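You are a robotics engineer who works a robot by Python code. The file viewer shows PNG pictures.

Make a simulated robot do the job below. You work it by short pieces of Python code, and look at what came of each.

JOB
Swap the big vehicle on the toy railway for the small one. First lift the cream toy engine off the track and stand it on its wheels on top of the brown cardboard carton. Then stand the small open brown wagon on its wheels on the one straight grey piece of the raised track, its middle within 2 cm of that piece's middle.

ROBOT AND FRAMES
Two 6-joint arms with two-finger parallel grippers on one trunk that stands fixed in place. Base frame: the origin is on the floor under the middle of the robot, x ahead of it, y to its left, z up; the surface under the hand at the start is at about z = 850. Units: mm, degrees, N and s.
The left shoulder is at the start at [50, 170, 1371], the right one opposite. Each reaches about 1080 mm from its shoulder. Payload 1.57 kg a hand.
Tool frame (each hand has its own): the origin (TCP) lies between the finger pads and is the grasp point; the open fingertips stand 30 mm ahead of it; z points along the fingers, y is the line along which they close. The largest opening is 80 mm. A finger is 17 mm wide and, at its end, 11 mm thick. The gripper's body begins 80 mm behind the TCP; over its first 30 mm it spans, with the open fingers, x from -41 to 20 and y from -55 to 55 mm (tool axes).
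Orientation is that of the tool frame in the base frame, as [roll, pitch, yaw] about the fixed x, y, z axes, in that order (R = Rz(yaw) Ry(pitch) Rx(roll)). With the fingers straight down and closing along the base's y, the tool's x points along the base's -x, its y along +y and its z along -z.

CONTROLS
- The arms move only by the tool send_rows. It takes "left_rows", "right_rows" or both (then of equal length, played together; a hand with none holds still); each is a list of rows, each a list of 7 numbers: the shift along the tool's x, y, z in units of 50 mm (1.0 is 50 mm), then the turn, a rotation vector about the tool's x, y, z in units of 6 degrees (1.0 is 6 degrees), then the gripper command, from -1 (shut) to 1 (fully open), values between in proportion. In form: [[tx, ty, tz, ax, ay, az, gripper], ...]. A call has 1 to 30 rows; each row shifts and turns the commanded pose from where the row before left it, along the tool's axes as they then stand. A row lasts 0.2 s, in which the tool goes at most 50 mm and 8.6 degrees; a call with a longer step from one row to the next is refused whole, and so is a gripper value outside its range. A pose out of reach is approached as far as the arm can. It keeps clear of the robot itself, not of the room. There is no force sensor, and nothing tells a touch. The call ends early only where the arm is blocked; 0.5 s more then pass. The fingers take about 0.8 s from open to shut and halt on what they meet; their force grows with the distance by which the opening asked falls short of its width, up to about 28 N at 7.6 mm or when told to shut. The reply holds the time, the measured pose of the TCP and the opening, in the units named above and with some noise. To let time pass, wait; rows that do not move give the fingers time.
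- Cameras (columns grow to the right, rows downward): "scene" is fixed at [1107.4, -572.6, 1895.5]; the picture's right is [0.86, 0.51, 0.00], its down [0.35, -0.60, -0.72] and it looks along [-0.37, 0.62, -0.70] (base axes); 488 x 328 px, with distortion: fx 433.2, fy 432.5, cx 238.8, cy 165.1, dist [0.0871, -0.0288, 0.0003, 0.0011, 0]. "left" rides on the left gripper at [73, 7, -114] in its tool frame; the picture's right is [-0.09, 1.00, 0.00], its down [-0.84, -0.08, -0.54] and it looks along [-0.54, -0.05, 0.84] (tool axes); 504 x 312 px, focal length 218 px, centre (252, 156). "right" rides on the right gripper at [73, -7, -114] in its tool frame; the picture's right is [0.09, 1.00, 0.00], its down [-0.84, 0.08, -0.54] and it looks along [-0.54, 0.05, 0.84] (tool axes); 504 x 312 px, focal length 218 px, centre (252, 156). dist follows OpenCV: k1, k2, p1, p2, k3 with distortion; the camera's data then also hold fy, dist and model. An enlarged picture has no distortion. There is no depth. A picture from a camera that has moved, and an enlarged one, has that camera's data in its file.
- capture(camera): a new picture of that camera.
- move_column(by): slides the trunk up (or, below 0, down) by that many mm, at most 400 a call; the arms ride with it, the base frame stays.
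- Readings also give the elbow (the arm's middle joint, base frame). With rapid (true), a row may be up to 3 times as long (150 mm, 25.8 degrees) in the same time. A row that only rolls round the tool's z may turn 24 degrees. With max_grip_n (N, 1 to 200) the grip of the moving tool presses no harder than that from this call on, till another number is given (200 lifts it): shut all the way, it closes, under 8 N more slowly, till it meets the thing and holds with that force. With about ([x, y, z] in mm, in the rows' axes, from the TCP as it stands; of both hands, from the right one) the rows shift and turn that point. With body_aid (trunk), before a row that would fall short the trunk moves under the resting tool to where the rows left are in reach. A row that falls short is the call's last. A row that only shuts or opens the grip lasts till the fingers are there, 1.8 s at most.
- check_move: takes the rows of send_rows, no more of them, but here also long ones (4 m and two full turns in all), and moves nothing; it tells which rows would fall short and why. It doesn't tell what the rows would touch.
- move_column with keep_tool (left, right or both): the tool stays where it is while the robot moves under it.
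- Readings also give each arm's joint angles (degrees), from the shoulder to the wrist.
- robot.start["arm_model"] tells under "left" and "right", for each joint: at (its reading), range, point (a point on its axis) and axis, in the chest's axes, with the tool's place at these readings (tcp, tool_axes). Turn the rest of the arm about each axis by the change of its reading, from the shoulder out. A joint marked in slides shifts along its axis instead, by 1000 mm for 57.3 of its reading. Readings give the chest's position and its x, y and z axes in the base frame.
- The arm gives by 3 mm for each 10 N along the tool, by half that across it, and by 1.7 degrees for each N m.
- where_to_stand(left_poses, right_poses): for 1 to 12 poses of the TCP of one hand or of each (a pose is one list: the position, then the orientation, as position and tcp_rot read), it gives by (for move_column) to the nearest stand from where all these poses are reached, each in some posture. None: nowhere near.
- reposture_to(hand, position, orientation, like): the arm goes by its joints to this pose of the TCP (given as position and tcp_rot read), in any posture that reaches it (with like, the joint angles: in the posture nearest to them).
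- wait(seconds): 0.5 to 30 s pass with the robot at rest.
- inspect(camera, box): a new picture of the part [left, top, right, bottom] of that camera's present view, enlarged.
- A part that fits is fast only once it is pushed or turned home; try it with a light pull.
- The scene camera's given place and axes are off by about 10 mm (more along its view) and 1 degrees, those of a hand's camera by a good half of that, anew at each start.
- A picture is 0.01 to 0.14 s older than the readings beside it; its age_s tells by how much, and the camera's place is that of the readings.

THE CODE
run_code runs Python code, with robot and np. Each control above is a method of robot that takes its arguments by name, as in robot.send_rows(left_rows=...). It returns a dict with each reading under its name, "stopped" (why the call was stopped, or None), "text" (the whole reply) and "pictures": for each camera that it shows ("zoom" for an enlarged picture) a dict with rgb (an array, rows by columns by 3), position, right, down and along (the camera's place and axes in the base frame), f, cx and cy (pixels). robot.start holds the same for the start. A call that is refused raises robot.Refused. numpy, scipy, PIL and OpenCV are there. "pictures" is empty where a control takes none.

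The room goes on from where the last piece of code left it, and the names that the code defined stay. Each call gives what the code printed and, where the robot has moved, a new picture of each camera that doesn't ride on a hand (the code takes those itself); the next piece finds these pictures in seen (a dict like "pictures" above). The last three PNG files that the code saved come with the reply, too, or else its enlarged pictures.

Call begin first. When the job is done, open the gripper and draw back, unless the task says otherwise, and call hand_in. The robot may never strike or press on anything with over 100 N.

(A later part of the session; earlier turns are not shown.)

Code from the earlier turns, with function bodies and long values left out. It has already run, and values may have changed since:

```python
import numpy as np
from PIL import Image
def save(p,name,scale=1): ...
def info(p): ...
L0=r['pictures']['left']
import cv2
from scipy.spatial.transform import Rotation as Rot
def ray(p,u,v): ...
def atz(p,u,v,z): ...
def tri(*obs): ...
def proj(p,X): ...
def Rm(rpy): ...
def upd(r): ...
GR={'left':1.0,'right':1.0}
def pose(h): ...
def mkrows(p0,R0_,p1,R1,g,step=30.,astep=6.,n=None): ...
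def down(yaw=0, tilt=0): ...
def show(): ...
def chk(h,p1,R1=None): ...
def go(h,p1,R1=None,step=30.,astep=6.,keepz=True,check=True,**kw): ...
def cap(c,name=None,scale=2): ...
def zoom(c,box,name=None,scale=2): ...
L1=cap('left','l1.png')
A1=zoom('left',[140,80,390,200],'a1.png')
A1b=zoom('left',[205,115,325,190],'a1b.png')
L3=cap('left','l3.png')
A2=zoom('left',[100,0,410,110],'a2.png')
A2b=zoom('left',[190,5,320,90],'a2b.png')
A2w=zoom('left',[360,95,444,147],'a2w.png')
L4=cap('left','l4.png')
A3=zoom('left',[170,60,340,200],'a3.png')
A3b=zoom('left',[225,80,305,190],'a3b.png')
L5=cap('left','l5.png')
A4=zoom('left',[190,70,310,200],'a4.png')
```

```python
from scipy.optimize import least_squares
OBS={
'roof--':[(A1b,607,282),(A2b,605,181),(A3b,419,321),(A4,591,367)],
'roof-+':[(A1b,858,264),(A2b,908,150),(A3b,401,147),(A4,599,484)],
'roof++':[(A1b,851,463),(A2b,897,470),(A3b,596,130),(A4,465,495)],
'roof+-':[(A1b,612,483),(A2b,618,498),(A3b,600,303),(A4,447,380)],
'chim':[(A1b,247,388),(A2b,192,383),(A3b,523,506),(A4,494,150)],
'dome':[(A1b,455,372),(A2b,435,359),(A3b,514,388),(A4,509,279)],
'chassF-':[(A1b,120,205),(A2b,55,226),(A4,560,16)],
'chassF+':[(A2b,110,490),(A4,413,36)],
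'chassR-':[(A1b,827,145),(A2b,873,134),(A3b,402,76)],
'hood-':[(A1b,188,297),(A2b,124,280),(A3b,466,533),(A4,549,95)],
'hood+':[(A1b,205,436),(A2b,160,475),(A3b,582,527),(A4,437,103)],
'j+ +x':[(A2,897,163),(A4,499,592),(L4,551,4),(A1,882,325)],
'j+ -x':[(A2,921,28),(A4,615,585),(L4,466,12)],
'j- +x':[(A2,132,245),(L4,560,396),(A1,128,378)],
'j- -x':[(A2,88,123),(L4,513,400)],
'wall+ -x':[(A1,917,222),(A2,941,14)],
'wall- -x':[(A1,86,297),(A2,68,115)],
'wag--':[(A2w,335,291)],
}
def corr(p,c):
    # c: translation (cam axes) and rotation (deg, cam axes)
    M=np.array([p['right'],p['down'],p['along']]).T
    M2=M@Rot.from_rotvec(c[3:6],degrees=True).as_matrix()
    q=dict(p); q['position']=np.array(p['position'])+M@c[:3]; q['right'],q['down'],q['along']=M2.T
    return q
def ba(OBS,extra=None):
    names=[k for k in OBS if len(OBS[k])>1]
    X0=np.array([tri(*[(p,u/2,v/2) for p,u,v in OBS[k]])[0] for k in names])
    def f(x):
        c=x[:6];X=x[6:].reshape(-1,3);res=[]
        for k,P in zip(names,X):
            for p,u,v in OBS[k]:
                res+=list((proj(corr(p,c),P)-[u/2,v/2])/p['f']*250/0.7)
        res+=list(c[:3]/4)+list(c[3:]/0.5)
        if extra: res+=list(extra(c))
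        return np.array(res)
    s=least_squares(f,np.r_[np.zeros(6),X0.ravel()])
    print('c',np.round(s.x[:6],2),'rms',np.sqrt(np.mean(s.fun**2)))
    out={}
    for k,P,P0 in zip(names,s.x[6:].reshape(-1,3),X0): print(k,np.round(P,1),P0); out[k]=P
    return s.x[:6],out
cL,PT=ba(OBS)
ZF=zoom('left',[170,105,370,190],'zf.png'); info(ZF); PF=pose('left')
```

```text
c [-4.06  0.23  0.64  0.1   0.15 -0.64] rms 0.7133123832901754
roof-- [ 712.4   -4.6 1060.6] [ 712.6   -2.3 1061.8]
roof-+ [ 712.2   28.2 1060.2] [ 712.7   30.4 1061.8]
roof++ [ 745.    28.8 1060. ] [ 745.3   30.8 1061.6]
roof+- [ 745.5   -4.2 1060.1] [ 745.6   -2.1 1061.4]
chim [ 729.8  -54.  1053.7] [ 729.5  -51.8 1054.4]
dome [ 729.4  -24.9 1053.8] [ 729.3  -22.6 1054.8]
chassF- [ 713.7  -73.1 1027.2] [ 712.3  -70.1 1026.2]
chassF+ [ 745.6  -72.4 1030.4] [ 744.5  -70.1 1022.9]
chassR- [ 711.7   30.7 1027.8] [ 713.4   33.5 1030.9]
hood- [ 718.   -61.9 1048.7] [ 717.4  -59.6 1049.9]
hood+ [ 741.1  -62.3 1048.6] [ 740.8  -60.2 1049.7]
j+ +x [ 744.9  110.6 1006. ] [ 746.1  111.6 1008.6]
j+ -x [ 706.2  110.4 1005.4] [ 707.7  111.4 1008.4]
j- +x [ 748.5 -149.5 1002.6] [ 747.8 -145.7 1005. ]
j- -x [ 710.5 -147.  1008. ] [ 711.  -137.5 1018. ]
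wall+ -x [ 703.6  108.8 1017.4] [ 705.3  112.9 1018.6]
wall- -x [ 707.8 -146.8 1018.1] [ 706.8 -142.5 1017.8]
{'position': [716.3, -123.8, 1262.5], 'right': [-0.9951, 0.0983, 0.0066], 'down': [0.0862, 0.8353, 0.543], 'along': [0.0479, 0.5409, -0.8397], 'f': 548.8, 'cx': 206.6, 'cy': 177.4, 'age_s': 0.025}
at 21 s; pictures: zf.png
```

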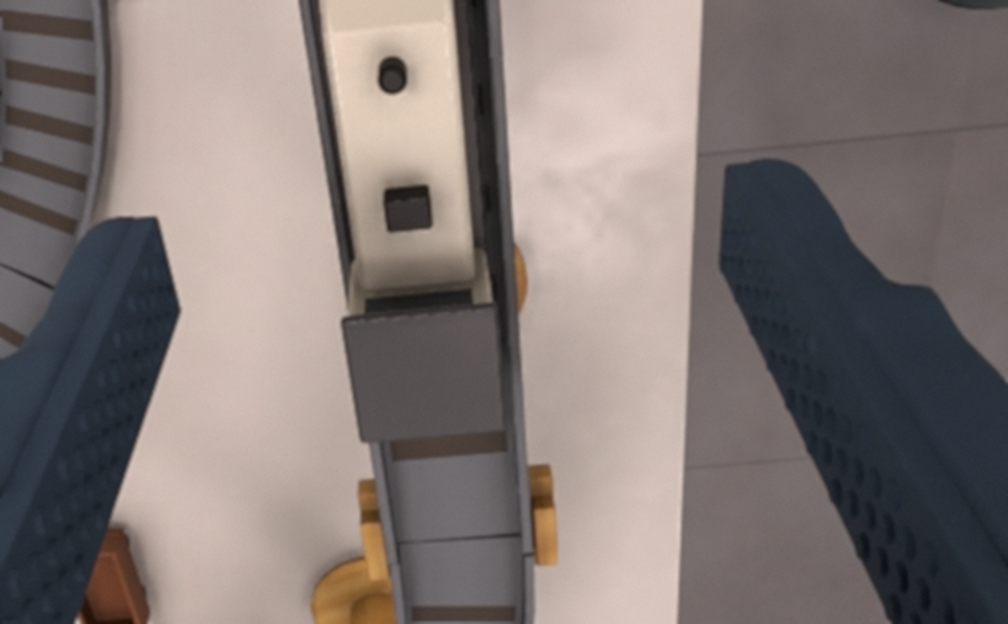

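```python
def toolpt(P,t): return P[0]+P[1].apply(t)
FT=[((8.5,-40,30),(157,218)),((-8.5,-40,30),(180,310)),((8.5,40,30),(726,166)),((-8.5,40,30),(720,265))]
# nominal camera in tool frame from this picture
Pn=(np.array(ZF['position'])-PF[1].apply([73,7,-114]),PF[1])
print(Pn[0],PF[0])
for t,uv in FT:
    print(t,uv,2*proj(ZF,toolpt(Pn,t)),2*proj(corr(ZF,cL),toolpt(Pn,t)))
    o,d=ray(corr(ZF,cL),uv[0]/2,uv[1]/2); o=Pn[1].inv().apply(o-Pn[0]); d=Pn[1].inv().apply(d)
    print('  at z=30',o+d*(30-o[2])/d[2],' at |y|=40',o+d*(t[1]-o[1])/d[1])
```

```text
[ 722.81578304  -50.64475035 1148.57083771] [ 720.6  -50.4 1149. ]
(8.5, -40, 30) (157, 218) [131.66447319 212.24953066] [157.46526329 209.06891995]
  at z=30 [  7.11294838 -40.36081839  30.        ]  at |y|=40 [  7.66100677 -40.          28.80259555]
(-8.5, -40, 30) (180, 310) [157.2799794  313.33942767] [180.53311605 310.96343915]
  at z=30 [ -8.32631093 -40.05194058  30.        ]  at |y|=40 [ -8.22818315 -40.          29.82639177]
(8.5, 40, 30) (726, 166) [691.51945693 165.34494383] [720.65283437 168.46065442]
  at z=30 [ 8.82175793 40.71303761 30.        ]  at |y|=40 [10.02917015 40.         27.2916139 ]
(-8.5, 40, 30) (720, 265) [686.31950245 271.61922911] [712.59836383 275.08032721]
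  at z=30 [-6.87385443 40.96819283 30.        ]  at |y|=40 [-4.84608775 40.         26.34709301]
at 21 s; pictures: none, as the robot has not moved
```

```python
def C(p): return corr(p,cL)
def boxat(p,X,w,h=None):
    u,v=proj(C(p),X); h=w*312/504 if h is None else h
    l=int(np.clip(u-w/2,0,504-w)); t=int(np.clip(v-h/2,0,312-h)); return [l,t,l+int(w),t+int(h)]
r=go('left',[890,130],down(90)); upd(robot.wait(seconds=0.5)); show()
L6=cap('left','l6.png')
W2=zoom('left',boxat(L6,[895,245,870],84),'w2.png'); info(W2)
```

```text
left [891.3, 133.4, 1149.4] [-179.6, 0.1, -89.7] 80.1 [-2.5, 0.0, 12.6, 12.6, -0.1, -89.5, 92.7]
right [501.5, -378.7, 1149.3] [-179.9, -0.1, 180.0] 80.0 [24.9, 0.0, 2.7, 2.7, 0.0, -90.0, -24.9]
chest [2.2, -0.9, 1370.2] t 23.8 stopped None
{'position': [885.4, 58.8, 1262.9], 'right': [-0.996, 0.0892, -0.0065], 'down': [0.0714, 0.8357, 0.5445], 'along': [0.0541, 0.5419, -0.8388], 'f': 1306.7, 'cx': 216.0, 'cy': 330.0, 'age_s': 0.014}
at 24 s; pictures: scene, l6.png, w2.png
```

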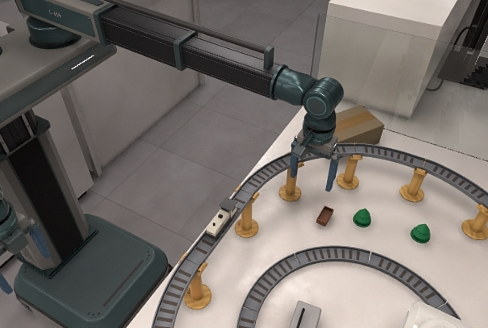

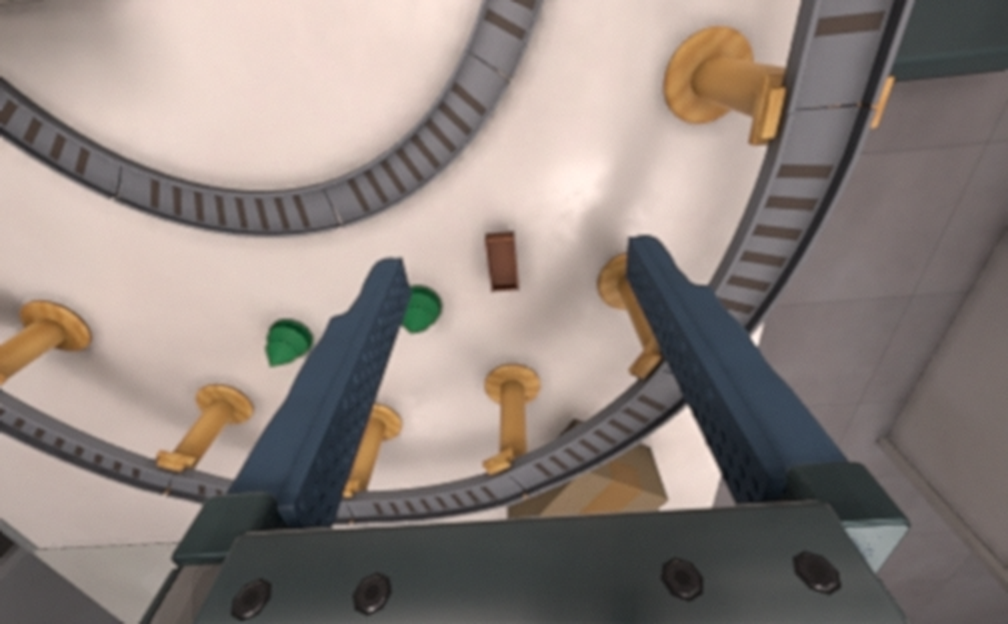

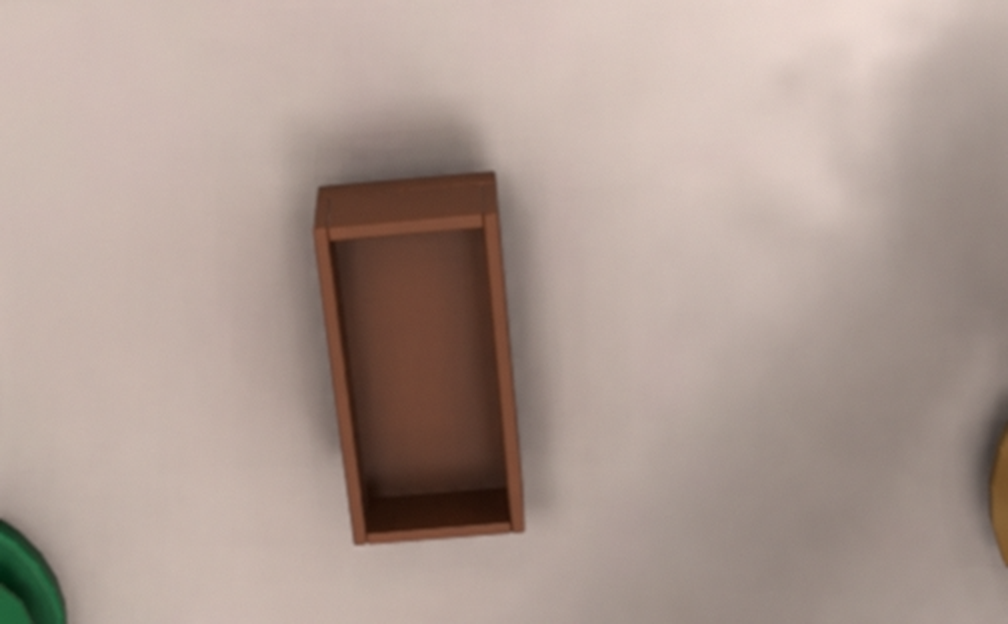

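```python
def T(*obs,s=2):
    return tri(*[(C(p),u/s,v/s) for p,u,v in obs])
WG={'--':T((A2w,335,291),(W2,497,213)),'-+':T((A2w,722,256),(W2,524,531)),'++':T((A2w,666,419),(W2,355,545)),'+-':T((A2w,296,450),(W2,314,229)),
 'b--':T((A2w,286,245),(W2,495,172)),'b+-':T((A2w,245,403),(W2,319,187))}
for k in WG: print(k,WG[k])
print('tree tip',T((L3,847,344),(L6,416,333)),T((L1,583,447),(L6,416,333)))
r=go('left',[770,500],down(60)); upd(robot.wait(seconds=0.5)); show()
L7=cap('left','l7.png')
r=go('left',[740,610],down(0)); upd(robot.wait(seconds=0.5)); show()
L8=cap('left','l8.png')
```

```text
-- (array([895.8, 232.6, 861.5]), [1.9, 1.9])
-+ (array([895. , 294.1, 860.3]), [2.0, 2.0])
++ (array([925.4, 295.7, 858.8]), [2.1, 2.1])
+- (array([926.3, 234.4, 859.4]), [2.2, 2.2])
b-- (array([895.8, 233.5, 842.6]), [2.3, 2.3])
b+- (array([926.3, 234.5, 841.3]), [2.3, 2.3])
tree tip (array([1004.1,  314. ,  898.2]), [1.1, 1.1]) (array([1003.9,  311.8,  900.5]), [0.6, 0.6])
left [770.4, 501.3, 1148.9] [179.9, -0.4, -120.1] 80.1 [24.7, 0.0, 11.3, 11.3, 0.1, -90.3, 35.2]
right [500.9, -378.6, 1149.3] [-179.9, -0.1, 180.0] 80.0 [24.9, 0.0, 2.8, 2.8, -0.1, -90.0, -24.9]
chest [2.6, 0.6, 1370.4] t 27.5 stopped None
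left [740.3, 608.8, 1148.8] [179.8, 0.1, 179.9] 80.1 [32.5, 0.0, 11.9, 11.9, 0.0, -89.7, -32.5]
right [500.9, -378.5, 1149.4] [-179.8, -0.1, 180.0] 80.0 [24.9, 0.0, 2.8, 2.8, -0.1, -90.0, -24.9]
chest [2.6, 0.8, 1370.4] t 30.6 stopped None
at 31 s; pictures: scene, l7.png, l8.png
```

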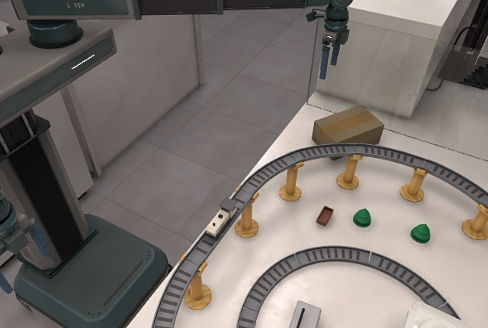

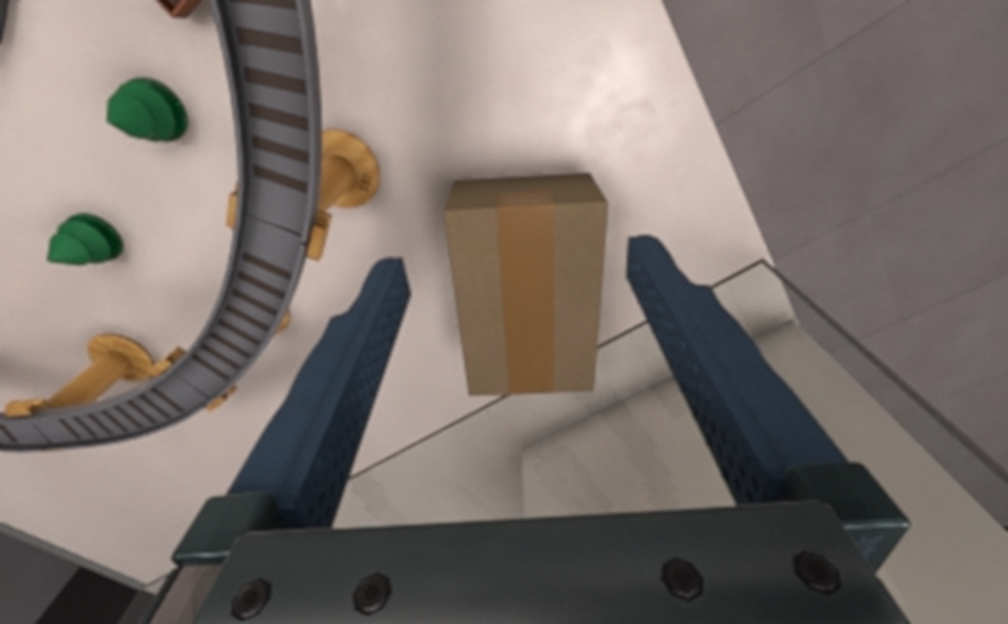

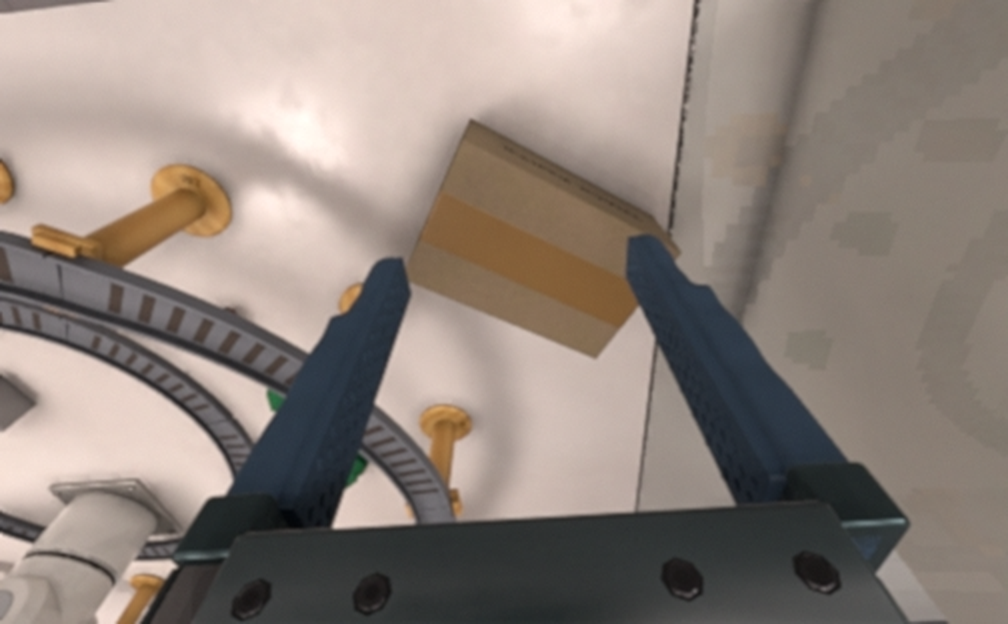

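```python
CT={'nr':T((L7,607,204),(L8,468,134),(L1,921,222)),'nl':T((L7,446,210),(L8,408,281),(L1,801,337),(L0,561,412)),
'fl':T((L7,469,395),(L8,596,358),(L1,934,405),(L0,708,464)),'fr':T((L7,594,390),(L8,680,254)),
'nr_b':T((L7,589,173),(L8,472,119),(L1,856,193),(L0,615,284)),'nl_b':T((L7,454,181),(L1,758,294),(L0,555,364))}
for k in CT: print(k,CT[k])
cc=np.mean([CT[k][0] for k in('nr','nl','fl','fr')],axis=0); print(cc,np.linalg.norm(cc[:2]-[50,170]))
print('glass foot',T((L7,763,261),(L0,818,172)))
print('pier base',T((L7,339,168),(L8,191,201),(L6,512,385),(L0,504,414)))
print(robot.where_to_stand(left_poses=[[*cc[:2],980,180,0,-120]])['text'])
```

```text
nr (array([727.9, 579.1, 922.1]), [2.1, 0.7, 2.4])
nl (array([838.6, 511.5, 925.6]), [3.1, 4.9, 4.0, 1.1])
fl (array([943.8, 682.4, 922. ]), [3.0, 4.2, 2.6, 4.6])
fr (array([833.4, 743.7, 928.6]), [1.8, 1.8])
nr_b (array([728.3, 577.3, 846.1]), [3.9, 1.5, 3.0, 3.4])
nl_b (array([837.9, 511.2, 842.9]), [4.1, 2.7, 2.5])
[835.925 629.175 924.575] 910.2306225622164
glass foot (array([622.9, 761.5, 845.7]), [2.5, 2.5])
pier base (array([847.7, 408. , 923.3]), [44.5, 102.8, 69.0, 42.7])
by: None
at 31 s; pictures: scene
```

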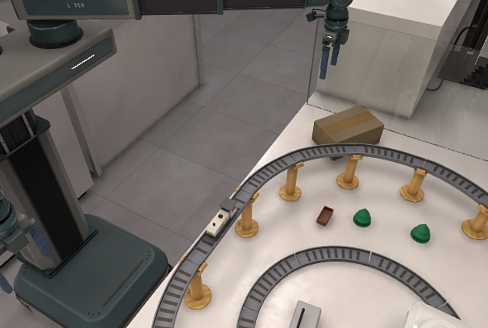

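```python
OBS.update({
'wag--':[(A2w,335,291),(W2,497,213)],'wag-+':[(A2w,722,256),(W2,524,531)],'wag++':[(A2w,666,419),(W2,355,545)],'wag+-':[(A2w,296,450),(W2,314,229)],
'wagb--':[(A2w,286,245),(W2,495,172)],'wagb+-':[(A2w,245,403),(W2,319,187)],
'nr':[(L7,607,204),(L8,468,134),(L1,921,222)],'nl':[(L7,446,210),(L8,408,281),(L1,801,337),(L0,561,412)],
'fl':[(L7,469,395),(L8,596,358),(L1,934,405),(L0,708,464)],'fr':[(L7,594,390),(L8,680,254)],
'nr_b':[(L7,589,173),(L8,472,119),(L1,856,193),(L0,615,284)],'nl_b':[(L7,454,181),(L1,758,294),(L0,555,364)],
'glass':[(L7,763,261),(L0,818,172)],
'tree':[(L3,847,344),(L6,416,333),(L1,583,447),(L7,107,112),(L5,202,484)],
})
def ba2(OBS,verbose=True):
    names=[k for k in OBS if len(OBS[k])>1]
    views={}
    for k in names:
        for p,u,v in OBS[k]: views.setdefault(tuple(np.round(p['position'],1)),len(views))
    nv=len(views)
    X0=np.array([tri(*[(p,u/2,v/2) for p,u,v in OBS[k]])[0] for k in names])
    def f(x):
        c=x[:6];V=x[6:6+6*nv].reshape(-1,6);X=x[6+6*nv:].reshape(-1,3);res=[];cache={}
        for k,P in zip(names,X):
            for p,u,v in OBS[k]:
                if id(p) not in cache: cache[id(p)]=corr(p,c+V[views[tuple(np.round(p['position'],1))]])
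                res+=list((proj(cache[id(p)],P)-[u/2,v/2])/0.9)
        res+=list(c[:3]/4)+list(c[3:]/0.5)+list((V/np.array([.8,.8,.8,.12,.12,.12])).ravel())
        q=corr(ZF,c)
        for t,uv in FT: res+=list((proj(q,toolpt(Pn,t))-np.array(uv)/2)/3)
        return np.array(res)
    s=least_squares(f,np.r_[np.zeros(6+6*nv),X0.ravel()],loss='soft_l1',f_scale=2)
    print('c',np.round(s.x[:6],2),'rms',np.sqrt(np.mean(s.fun**2)))
    if verbose:
        for k,i in views.items(): print(np.array(k),np.round(s.x[6+6*i:12+6*i],2))
    out={}
    for k,P in zip(names,s.x[6+6*nv:].reshape(-1,3)): print(k,np.round(P,1)); out[k]=P
    return s.x[:6],out
cL2,PT=ba2(OBS)
```

```text
c [-4.09 -0.17  2.24 -0.04  0.02 -0.09] rms 3.778206477153175
[ 590.1  -17.2 1263.5] [ 0.07 -0.09 -0.61  0.01  0.05 -0.09]
[ 700.8  -12.1 1262. ] [-0.11 -0.56 -0.39  0.04 -0.15  0.02]
[ 728.1  100.5 1264.1] [ 0.55 -0.29  1.3   0.08  0.05  0.  ]
[ 716.3 -123.8 1262.5] [ 0.02 -0.01  0.11  0.08  0.12  0.03]
[ 885.4   58.8 1262.9] [-0.13  0.21  0.04 -0.05 -0.02 -0.01]
[ 729.1  441.  1263.3] [ 0.09  0.53 -0.17 -0.08  0.02 -0.01]
[ 666.1  614.  1262.8] [ 0.08 -0.21  0.14  0.03  0.01 -0.  ]
[ 567.6  255.6 1263.8] [-0.09  0.26 -0.05 -0.06 -0.02  0.  ]
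[ 489.5  485.1 1263.5] [-0.35  0.16  0.07 -0.04 -0.08  0.02]
[ 700.7  -12.2 1262.1] [ 0.12  0.15 -0.11 -0.03  0.04  0.02]
roof-- [ 712.7   -4.7 1060.6]
roof-+ [ 712.8   27.8 1060.4]
roof++ [ 745.4   28.2 1060.2]
roof+- [ 745.6   -4.6 1060.2]
chim [ 729.4  -54.1 1053.8]
dome [ 729.3  -25.1 1053.8]
chassF- [ 713.1  -72.7 1027.9]
chassF+ [ 744.7  -72.2 1031.1]
chassR- [ 712.5   30.4 1027.9]
hood- [ 717.8  -61.4 1047.9]
hood+ [ 740.3  -62.  1049.1]
j+ +x [ 745.5  108.9 1007.3]
j+ -x [ 708.1  108.8 1007.3]
j- +x [ 747.6 -149.6 1001.5]
j- -x [ 709.6 -146.7 1007.1]
wall+ -x [ 705.3  108.5 1016.9]
wall- -x [ 706.6 -145.7 1018.7]
wag-- [897.3 231.  863.9]
wag-+ [896.9 291.7 863.5]
wag++ [926.9 292.8 862.3]
wag+- [927.4 232.4 862.1]
wagb-- [897.2 232.1 845.2]
wagb+- [927.4 232.6 844.1]
nr [730.3 579.6 922.3]
nl [839.8 510.5 925.8]
fl [945.9 678.9 924.1]
fr [835.  742.3 931.5]
nr_b [730.6 577.2 847. ]
nl_b [839.3 509.5 845. ]
glass [627.1 760.  849.8]
tree [1004.2  308.5  906.1]
at 31 s; pictures: none, as the robot has not moved
```

```python
for k in OBS:
    if k in PT: print(k,[np.round(2*proj(corr(p,cL2),PT[k])-[u,v],0).tolist() for p,u,v in OBS[k]])
```

```text
roof-- [[1.0, -1.0], [-4.0, -8.0], [4.0, -3.0], [4.0, -1.0]]
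roof-+ [[4.0, -3.0], [-3.0, -7.0], [5.0, -0.0], [3.0, -2.0]]
roof++ [[2.0, -0.0], [-4.0, -8.0], [3.0, -3.0], [1.0, -1.0]]
roof+- [[3.0, -2.0], [-3.0, -7.0], [3.0, -1.0], [1.0, -2.0]]
chim [[3.0, -1.0], [-4.0, -7.0], [2.0, 0.0], [3.0, -4.0]]
dome [[3.0, -2.0], [-4.0, -8.0], [4.0, -1.0], [2.0, -3.0]]
chassF- [[0.0, 0.0], [-4.0, -8.0], [5.0, -3.0]]
chassF+ [[-6.0, -7.0], [3.0, -2.0]]
chassR- [[4.0, -2.0], [-5.0, -8.0], [4.0, -2.0]]
hood- [[1.0, 1.0], [-8.0, -12.0], [6.0, -12.0], [1.0, 1.0]]
hood+ [[2.0, -1.0], [-12.0, -5.0], [-5.0, -8.0], [2.0, 2.0]]
j+ +x [[-4.0, 0.0], [2.0, 0.0], [-2.0, 0.0], [3.0, -3.0]]
j+ -x [[-1.0, -4.0], [2.0, -2.0], [5.0, 1.0]]
j- +x [[-4.0, -4.0], [2.0, -2.0], [1.0, 1.0]]
j- -x [[-3.0, -4.0], [2.0, -1.0]]
wall+ -x [[3.0, -1.0], [-3.0, -3.0]]
wall- -x [[-0.0, 0.0], [-3.0, -4.0]]
wag-- [[-7.0, -5.0], [-2.0, 2.0]]
wag-+ [[-9.0, -4.0], [-2.0, 3.0]]
wag++ [[-9.0, -4.0], [-1.0, 3.0]]
wag+- [[-9.0, -4.0], [-1.0, 4.0]]
wagb-- [[-9.0, -4.0], [-1.0, 4.0]]
wagb+- [[-9.0, -4.0], [-1.0, 4.0]]
nr [[1.0, -1.0], [1.0, 2.0], [0.0, 0.0]]
nl [[-1.0, 3.0], [-1.0, -4.0], [-1.0, 1.0], [0.0, 1.0]]
fl [[1.0, 1.0], [2.0, -1.0], [-0.0, 1.0], [-3.0, 2.0]]
fr [[-0.0, 2.0], [-0.0, -1.0]]
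nr_b [[1.0, 2.0], [-0.0, 0.0], [-0.0, 1.0], [-2.0, -0.0]]
nl_b [[1.0, 2.0], [-0.0, 1.0], [-2.0, 0.0]]
glass [[0.0, 1.0], [-2.0, 1.0]]
tree [[1.0, 1.0], [-1.0, 1.0], [0.0, 3.0], [-0.0, 2.0], [108.0, -19.0]]
at 31 s; pictures: none, as the robot has not moved
```

```python
OBS['tree']=OBS['tree'][:4]
cL,PT=ba2(OBS,False)
def tiltcos(R): return -R.apply([0,0,1])[2]
def goxy(h,xy,R1=None,**kw):
    p0,R0_=pose(h); R1=R0_ if R1 is None else R1
    return go(h,[xy[0],xy[1],p0[2]+220*(tiltcos(R0_)-tiltcos(R1))],R1,**kw)
def settle(n=3):
    upd(robot.wait(seconds=0.5))
def grip(h,mm,n=4,**kw):
    GR[h]=float(np.clip(mm/40-1,-1,1))
    r=upd(robot.send_rows(**{h+'_rows':[[0,0,0,0,0,0,GR[h]]]*n},**kw)); return r
RE=down(90.9,-8)
goxy('left',[730,300],down(45)); goxy('left',[729.3,-24],RE); grip('left',56); settle(); show()
```

```text
c [-3.42 -0.29  1.82 -0.07 -0.16  0.  ] rms 0.7507682400827062
roof-- [ 713.    -4.3 1060.9]
roof-+ [ 713.2   28.2 1060.7]
roof++ [ 745.8   28.5 1060.5]
roof+- [ 745.9   -4.4 1060.5]
chim [ 729.6  -53.9 1054.1]
dome [ 729.6  -24.8 1054.1]
chassF- [ 713.2  -72.5 1028.2]
chassF+ [ 744.9  -72.1 1031.3]
chassR- [ 712.9   30.7 1028.1]
hood- [ 718.   -61.2 1048.2]
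hood+ [ 740.5  -61.9 1049.3]
j+ +x [ 746.3  109.2 1007.7]
j+ -x [ 708.8  109.1 1008. ]
j- +x [ 747.6 -149.7 1001.8]
j- -x [ 709.5 -146.8 1007.1]
wall+ -x [ 705.9  108.9 1017.1]
wall- -x [ 706.5 -145.6 1019. ]
wag-- [897.3 229.2 866.5]
wag-+ [897.1 289.5 866. ]
wag++ [927.  290.5 864.9]
wag+- [927.2 230.5 864.8]
wagb-- [897.3 230.2 847.9]
wagb+- [927.3 230.7 846.9]
nr [730.3 579.3 922.1]
nl [839.6 509.9 925.9]
fl [946.6 678.3 923.6]
fr [835.4 742.1 931.3]
nr_b [730.7 576.9 846.9]
nl_b [839.1 508.8 845.1]
glass [627.6 759.9 849.6]
tree [1003.7  307.1  904.7]
left [728.0, -26.6, 1151.2] [179.7, 7.8, -89.1] 55.8 [-18.3, 0.0, 9.0, 9.0, -7.3, -92.8, 109.1]
right [501.1, -379.6, 1148.7] [-179.9, -0.1, 180.0] 80.0 [24.9, 0.0, 2.8, 2.8, -0.1, -90.0, -24.9]
chest [0.8, -0.9, 1369.6] t 38.3 stopped None
at 38 s; pictures: scene
```

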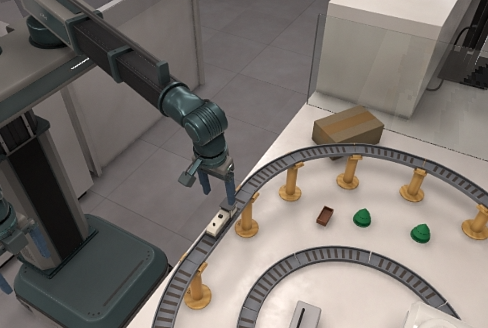

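```python
def col(by,**kw):
    r=upd(robot.move_column(by=float(by),**kw))
    if r['stopped']: print('STOPPED',r['stopped'])
    return r
def tip(h='left'):
    p,R=pose(h); return p+R.apply([0,0,30])
def overlay(p,pts,name,scale=2):
    im=np.array(Image.fromarray(np.asarray(p['rgb']).astype(np.uint8)).resize((p['rgb'].shape[1]*scale,p['rgb'].shape[0]*scale),Image.LANCZOS))
    for X in pts:
        u,v=proj(C(p),X)*scale
        cv2.drawMarker(im,(int(round(u)),int(round(v))),(255,0,0),cv2.MARKER_CROSS,9,1)
    Image.fromarray(im).save(name)
col(-50); settle(); show(); print(tip())
G1=zoom('left',[170,90,350,220]); 
overlay(G1,[PT[k] for k in ['roof--','roof-+','roof++','roof+-','chim','dome','chassF-','chassF+','hood-','hood+']],'g1.png')
```

```text
left [729.1, -25.5, 1101.4] [179.7, 7.8, -89.1] 55.8 [-18.3, 0.0, 9.0, 9.0, -7.2, -92.7, 109.0]
right [501.2, -378.8, 1099.3] [-179.9, -0.1, 180.0] 80.0 [24.8, 0.0, 2.8, 2.8, -0.1, -90.0, -24.8]
chest [1.6, -0.9, 1319.6] t 40.0 stopped None
[ 728.87898951  -21.43155821 1071.67797221]
at 40 s; pictures: scene, g1.png
```

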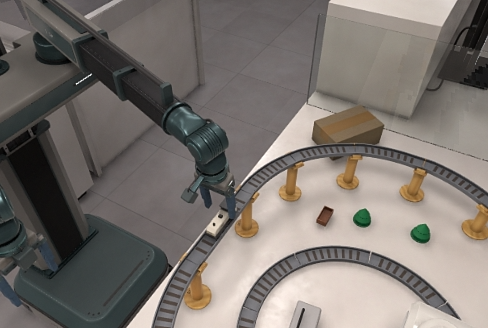

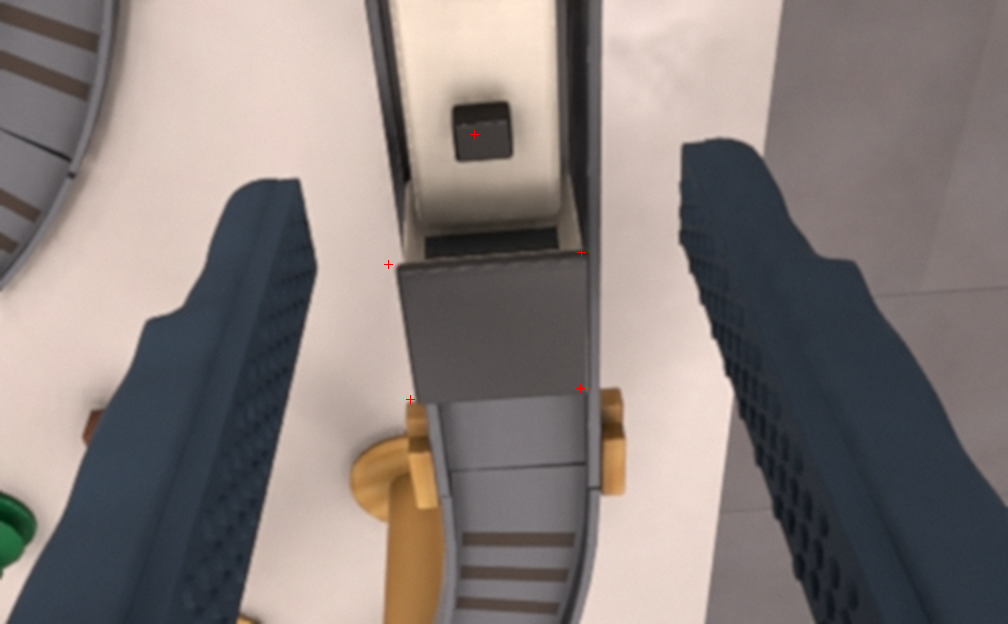

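```python
def nudge(h,d,dR=None,n=1):
    p,R=pose(h); R1=R if dR is None else dR*R
    rows=mkrows(p,R,p+np.array(d,float),R1,GR[h],n=n)
    r=upd(robot.send_rows(**{h+'_rows':rows}))
    if r['stopped']: print('STOPPED',r['stopped'])
nudge('left',[-0.5,1.5,0]); col(-38); settle(); show(); print(tip())
G2=zoom('left',[150,60,370,220],'g2.png')
SZ=zoom('scene',[185,170,265,250],'sz.png')
```

```text
left [728.1, -22.5, 1063.5] [179.7, 7.8, -89.1] 55.8 [-18.2, 0.0, 9.0, 9.0, -7.3, -92.7, 108.9]
right [502.1, -378.7, 1061.7] [-179.9, -0.1, 180.0] 80.0 [24.9, 0.0, 2.8, 2.8, -0.1, -90.0, -24.9]
chest [1.7, -0.6, 1282.5] t 42.1 stopped None
[ 727.87898951  -18.43155821 1033.77797221]
at 42 s; pictures: scene, g2.png, sz.png
```

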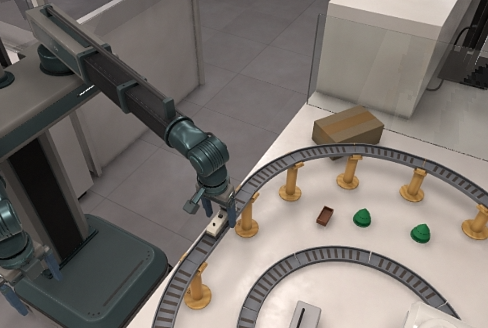

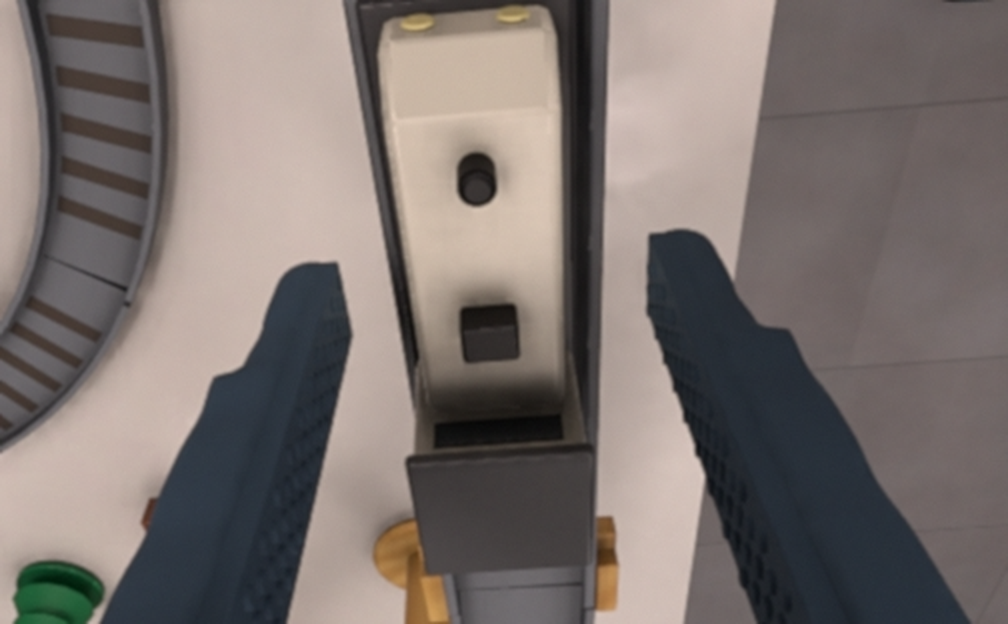

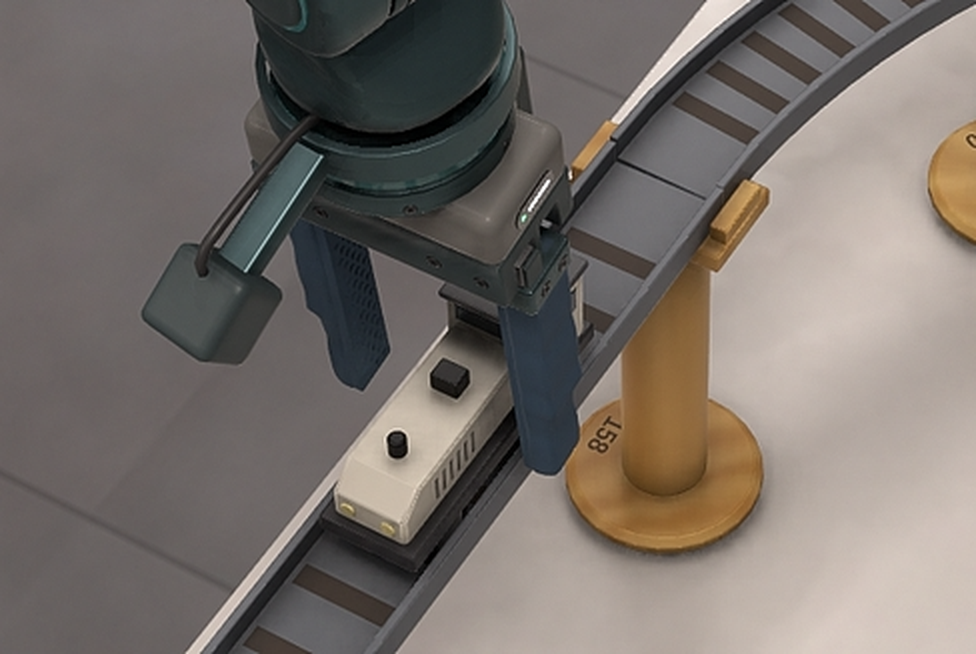

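```python
nudge('left',[1.0,-0.7,0])
grip('left',36,n=2); r=grip('left',0,n=5,max_grip_n=15); settle(); show(); print(tip())
G3=zoom('left',[150,60,370,220],'g3.png'); PG=pose('left')
SZ=zoom('scene',[185,170,265,250],'sz.png')
```

```text
left [729.8, -23.4, 1063.1] [179.7, 7.6, -89.0] 25.5 [-18.1, 0.0, 9.0, 9.0, -7.1, -92.7, 108.9]
right [502.1, -378.7, 1061.7] [-179.9, -0.1, 180.0] 80.0 [24.9, 0.0, 2.8, 2.8, -0.1, -90.0, -24.9]
chest [1.7, -0.6, 1282.5] t 46.0 stopped None
[ 729.57370019  -19.43570838 1033.36394141]
at 46 s; pictures: scene, g3.png, sz.png
```

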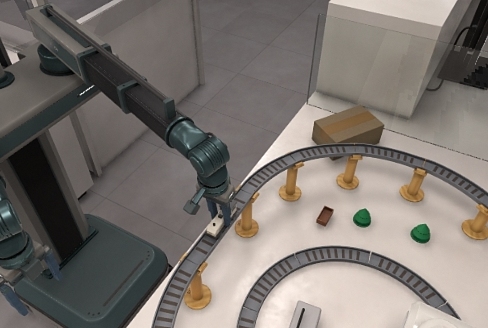

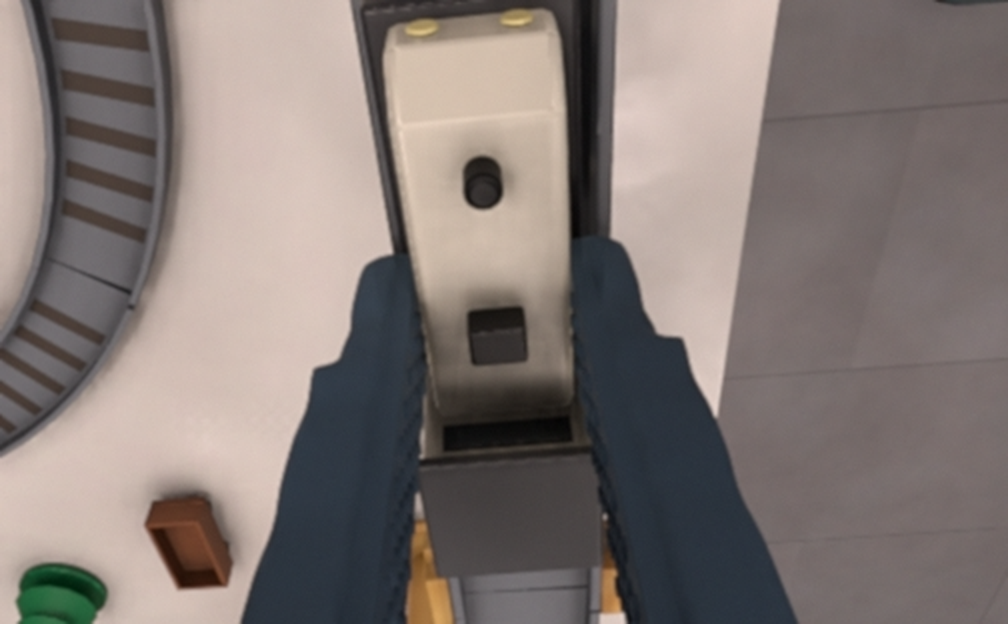

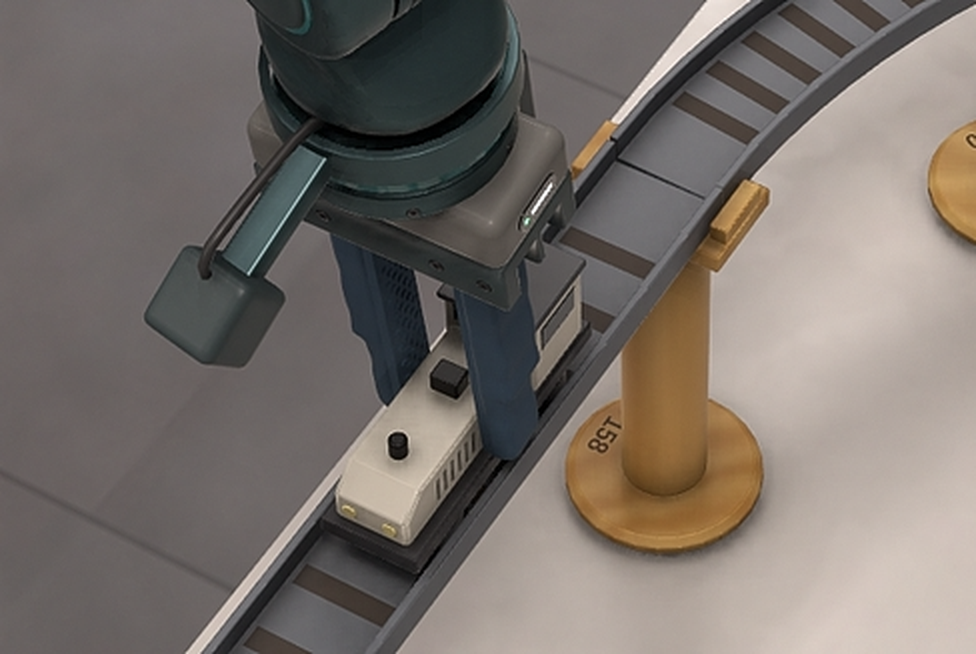

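```python
col(20); settle(); show()
G4=zoom('left',[150,60,370,220],'g4.png')
SZ=zoom('scene',[185,170,265,250],'sz.png')
```

```text
left [728.9, -24.7, 1082.1] [179.7, 7.6, -89.0] 25.5 [-18.2, 0.0, 9.0, 9.0, -7.1, -92.7, 108.9]
right [501.1, -379.4, 1081.0] [-179.9, -0.1, 180.0] 80.0 [24.9, 0.0, 2.8, 2.8, -0.1, -90.0, -24.9]
chest [2.1, -0.9, 1301.8] t 47.5 stopped None
at 47 s; pictures: scene, g4.png, sz.png
```

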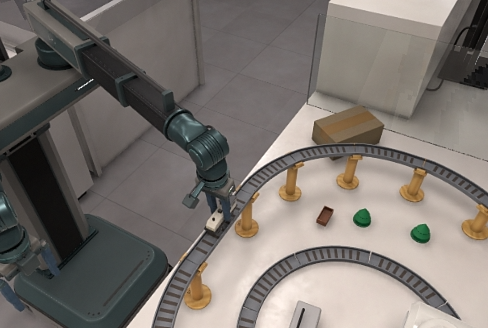

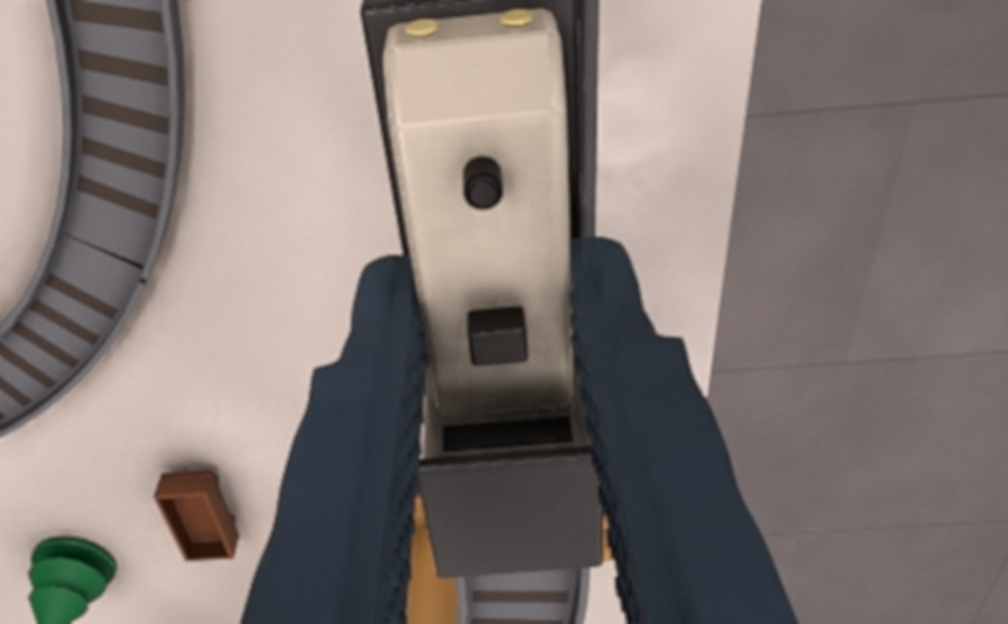

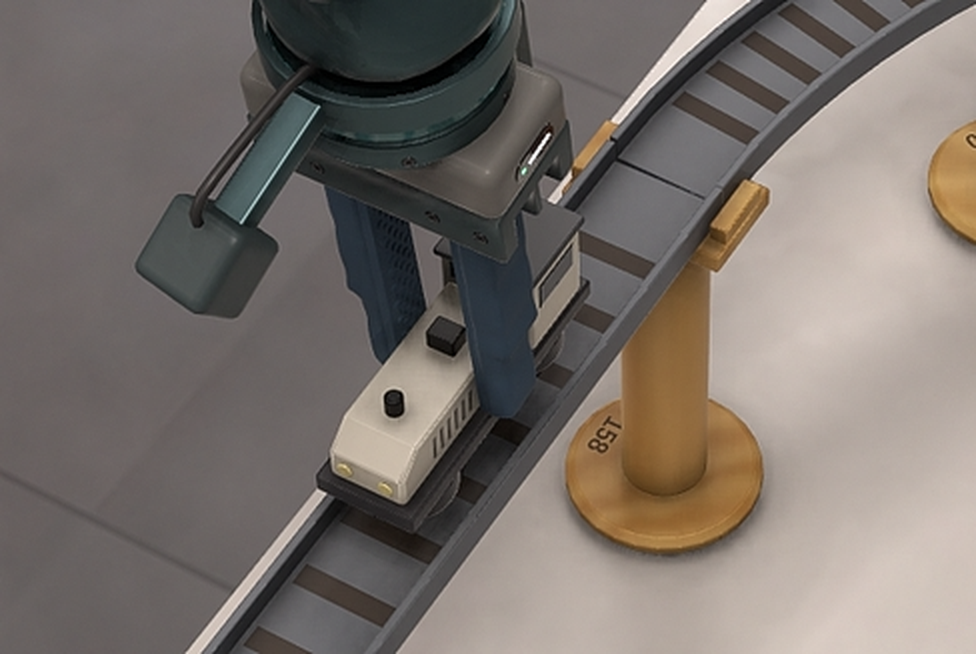

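```python
col(50); settle()
RC=Rot.from_euler('z',57.4-90.9,degrees=True)*PG[1]
d=np.array([np.cos(np.radians(57.4)),np.sin(np.radians(57.4))])
tgt=np.array([838,627.4])-d*9
goxy('left',tgt,RC,step=22); settle(); show()
L9=cap('left','l9.png')
SZ=zoom('scene',[280,20,410,180],'sz.png')
```

```text
CHECK: left hand would fall short: row 25 (row 25: the arm can't take that pose from this posture; short by 21.0 mm and 1.0 degrees; no clear posture reaches the last pose from here; with body_aid the robot looks for a place from which the rows are in reach)
Traceback (most recent call last):
  File "code22", line 6, in <module>
    goxy('left',tgt,RC,step=22); settle(); show()
    ~~~~^^^^^^^^^^^^^^^^^^^^^^^
  File "code17", line 7, in goxy
    return go(h,[xy[0],xy[1],p0[2]+220*(tiltcos(R0_)-tiltcos(R1))],R1,**kw)
  File "code5", line 11, in go
    print('CHECK:',t); raise RuntimeError('short')
                       ^^^^^^^^^^^^^^^^^^^^^^^^^^^
RuntimeError: short
at 49 s; pictures: scene
```

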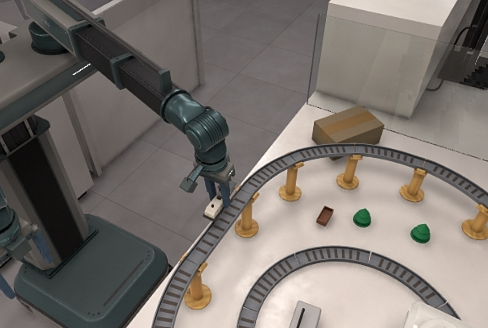

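```python
show()
p,R=pose('left')
print(robot.where_to_stand(left_poses=[[*tgt,p[2],*RC.as_euler('xyz',degrees=True)]])['text'])
for s in (0,10,20,30,40):
    print(s,robot.where_to_stand(left_poses=[[*(tgt-d*s),p[2],*RC.as_euler('xyz',degrees=True)]])['text'])
chk('left',[780,300,p[2]],Rot.from_euler('z',-17,degrees=True)*PG[1])
chk('left',[816,512,p[2]],RC)
chk('left',[*tgt,p[2]],RC)
```

```text
left [729.0, -24.7, 1132.3] [179.7, 7.6, -89.0] 25.5 [-18.2, 0.0, 9.0, 9.0, -7.1, -92.6, 109.0]
right [501.6, -380.7, 1131.3] [-179.9, -0.1, 180.0] 80.0 [24.9, 0.0, 2.8, 2.8, -0.1, -90.0, -24.9]
chest [1.6, -1.3, 1350.6] t 49.1 stopped None
by: None
0 by: None
10 by: None
20 by: None
30 by: None
40 by: None
every row is in reach
left hand would fall short: row 16 (row 16: the arm can't take that pose from this posture; short by 20.0 mm and 1.0 degrees; another posture of the arm reaches the last pose; with body_aid the robot looks for a place from which the rows are in reach)
left hand would fall short: row 14 (row 14: the arm can't take that pose from this posture; short by 10.0 mm and 1.0 degrees; no clear posture reaches the last pose from here; with body_aid the robot looks for a place from which the rows are in reach)
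at 49 s; pictures: scene
```

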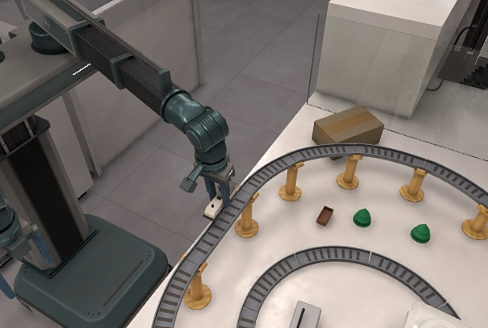

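```python
def wts(xy,R,z=None):
    z=pose('left')[0][2] if z is None else z
    return robot.where_to_stand(left_poses=[[float(xy[0]),float(xy[1]),float(z),*map(float,R.as_euler('xyz',degrees=True))]])['text']
for ang in (0,30):
  for rr in (800,840,860,880,900,920):
    xy=np.array([50,170])+rr*np.array([np.cos(np.radians(ang)),np.sin(np.radians(ang))])
    print(ang,rr,wts(xy,down(57.4)),'|',wts(xy,down(57.4,-8)),'|',wts(xy,RC),'|',wts(xy,down(ang,-8)))
```

```text
0 800 by: 0.0 | by: None | by: None | by: None
0 840 by: None | by: None | by: None | by: None
0 860 by: None | by: None | by: None | by: None
0 880 by: None | by: None | by: None | by: None
0 900 by: None | by: None | by: None | by: None
0 920 by: None | by: None | by: None | by: None
30 800 by: 0.0 | by: None | by: None | by: None
30 840 by: None | by: None | by: None | by: None
30 860 by: None | by: None | by: None | by: None
30 880 by: None | by: None | by: None | by: None
30 900 by: None | by: None | by: None | by: None
30 920 by: None | by: None | by: None | by: None
at 49 s; pictures: scene
```

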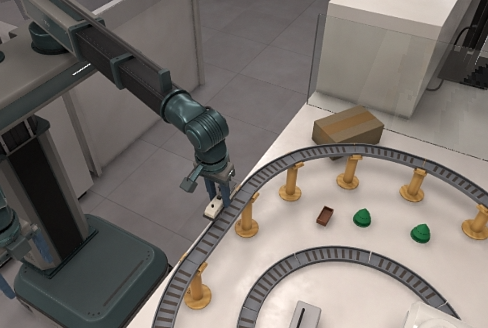

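```python
for dz in (-6,-4,-2,0,2,4,6):
    print(dz,end=' '); chk('left',[*tgt,p[2]+dz],RC)
```

```text
-6 left hand would fall short: row 20 (row 20: the arm is stretched; short by 29.0 mm and 2.0 degrees; no clear posture reaches the last pose from here; with body_aid the robot looks for a place from which the rows are in reach)
-4 left hand would fall short: row 22 (row 22: joint 2, 3 at its end (1 is at the shoulder); short by 9.0 mm and 0.0 degrees; no clear posture reaches the last pose from here; with body_aid the robot looks for a place from which the rows are in reach)
-2 left hand would fall short: row 22 (row 22: joint 2, 3 at its end (1 is at the shoulder); short by 8.0 mm and 0.0 degrees; no clear posture reaches the last pose from here; with body_aid the robot looks for a place from which the rows are in reach)
0 left hand would fall short: row 14 (row 14: the arm can't take that pose from this posture; short by 10.0 mm and 1.0 degrees; no clear posture reaches the last pose from here; with body_aid the robot looks for a place from which the rows are in reach)
2 left hand would fall short: row 13, 21 (row 13: the arm can't take that pose from this posture; short by 20.0 mm and 1.0 degrees; no clear posture reaches the last pose from here; with body_aid the robot looks for a place from which the rows are in reach)
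4 left hand would fall short: row 11, 14 (row 11: the arm can't take that pose from this posture; short by 30.0 mm and 2.0 degrees; no clear posture reaches the last pose from here; with body_aid the robot looks for a place from which the rows are in reach)
6 left hand would fall short: row 8, 13, 16 (row 8: the arm can't take that pose from this posture; short by 10.0 mm and 1.0 degrees; no clear posture reaches the last pose from here; with body_aid the robot looks for a place from which the rows are in reach)
at 49 s; pictures: scene
```

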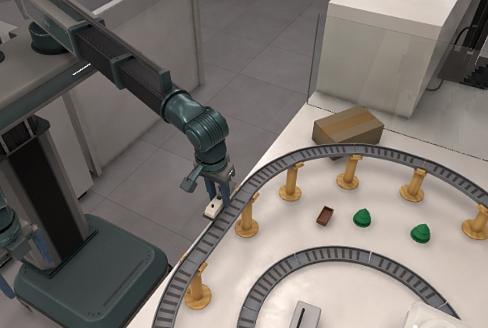

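```python
def goz(h,xy,R1=None,step=22.,astep=5.,**kw):
    # horizontal move; tries small height offsets until the check passes
    p0,R0_=pose(h); R1=R0_ if R1 is None else R1
    z=p0[2]+220*(tiltcos(R0_)-tiltcos(R1)); ok=[]
    for dz in (0,-1,1,-2,2,-3,3):
        rows=mkrows(p0,R0_,np.array([xy[0],xy[1],z+dz]),R1,GR[h],step,astep)
        t=robot.check_move(**{h+'_rows':rows})['text']
        if 'every row is in reach' in t:
            r=upd(robot.send_rows(**{h+'_rows':rows},**kw))
            if r['stopped']: print('STOPPED',r['stopped'])
            return r
    raise RuntimeError(t)
rad=np.array([np.cos(np.radians(30)),np.sin(np.radians(30))])
tgt2=np.array([838,627.4])-d*5-rad*19; print(tgt2)
p0=pose('left')[0][:2]
for f in (1/3,2/3,0.9):
    goz('left',p0+(tgt2-p0)*f,Rot.from_euler('z',(57.4-90.9)*min(1,f*1.5),degrees=True)*PG[1]); show()
goz('left',tgt2,RC); settle(); show()
L9=cap('left','l9.png')
SZ=zoom('scene',[280,20,410,180],'sz.png')
```

```text
[818.8516634  613.68773801]
left [760.8, 185.7, 1133.6] [179.9, 7.7, -106.0] 25.5 [-0.9, 0.0, 8.6, 8.6, -7.4, -88.2, 75.1]
right [501.6, -380.5, 1131.4] [-179.9, -0.1, 180.0] 80.0 [24.9, 0.0, 2.8, 2.8, 0.0, -90.0, -24.9]
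chest [1.6, -0.9, 1350.6] t 51.7 stopped None
left [786.3, 404.6, 1131.6] [179.6, 7.7, -122.5] 25.5 [16.2, 0.0, 10.1, 10.1, -5.4, -84.4, 41.6]
right [501.2, -380.5, 1132.1] [-179.9, -0.1, 180.0] 80.0 [24.9, 0.0, 2.8, 2.8, 0.0, -90.0, -24.9]
chest [1.9, 1.5, 1351.5] t 54.3 stopped None
left [811.4, 550.8, 1131.8] [179.6, 7.7, -122.5] 25.5 [25.5, 0.0, 12.2, 12.2, -4.4, -83.6, 32.3]
right [501.2, -380.3, 1132.2] [-179.9, -0.1, 180.0] 80.0 [24.9, 0.0, 2.8, 2.8, 0.0, -90.0, -24.9]
chest [2.0, 1.8, 1351.5] t 56.3 stopped None
left [819.1, 612.7, 1132.9] [179.6, 7.7, -122.5] 25.5 [28.9, 0.0, 13.2, 13.2, -4.0, -83.4, 28.8]
right [501.3, -380.0, 1132.2] [-179.8, -0.1, 180.0] 80.0 [24.9, 0.0, 2.8, 2.8, 0.0, -90.0, -24.9]
chest [2.0, 2.0, 1351.5] t 58.0 stopped None
at 58 s; pictures: scene, l9.png, sz.png
```

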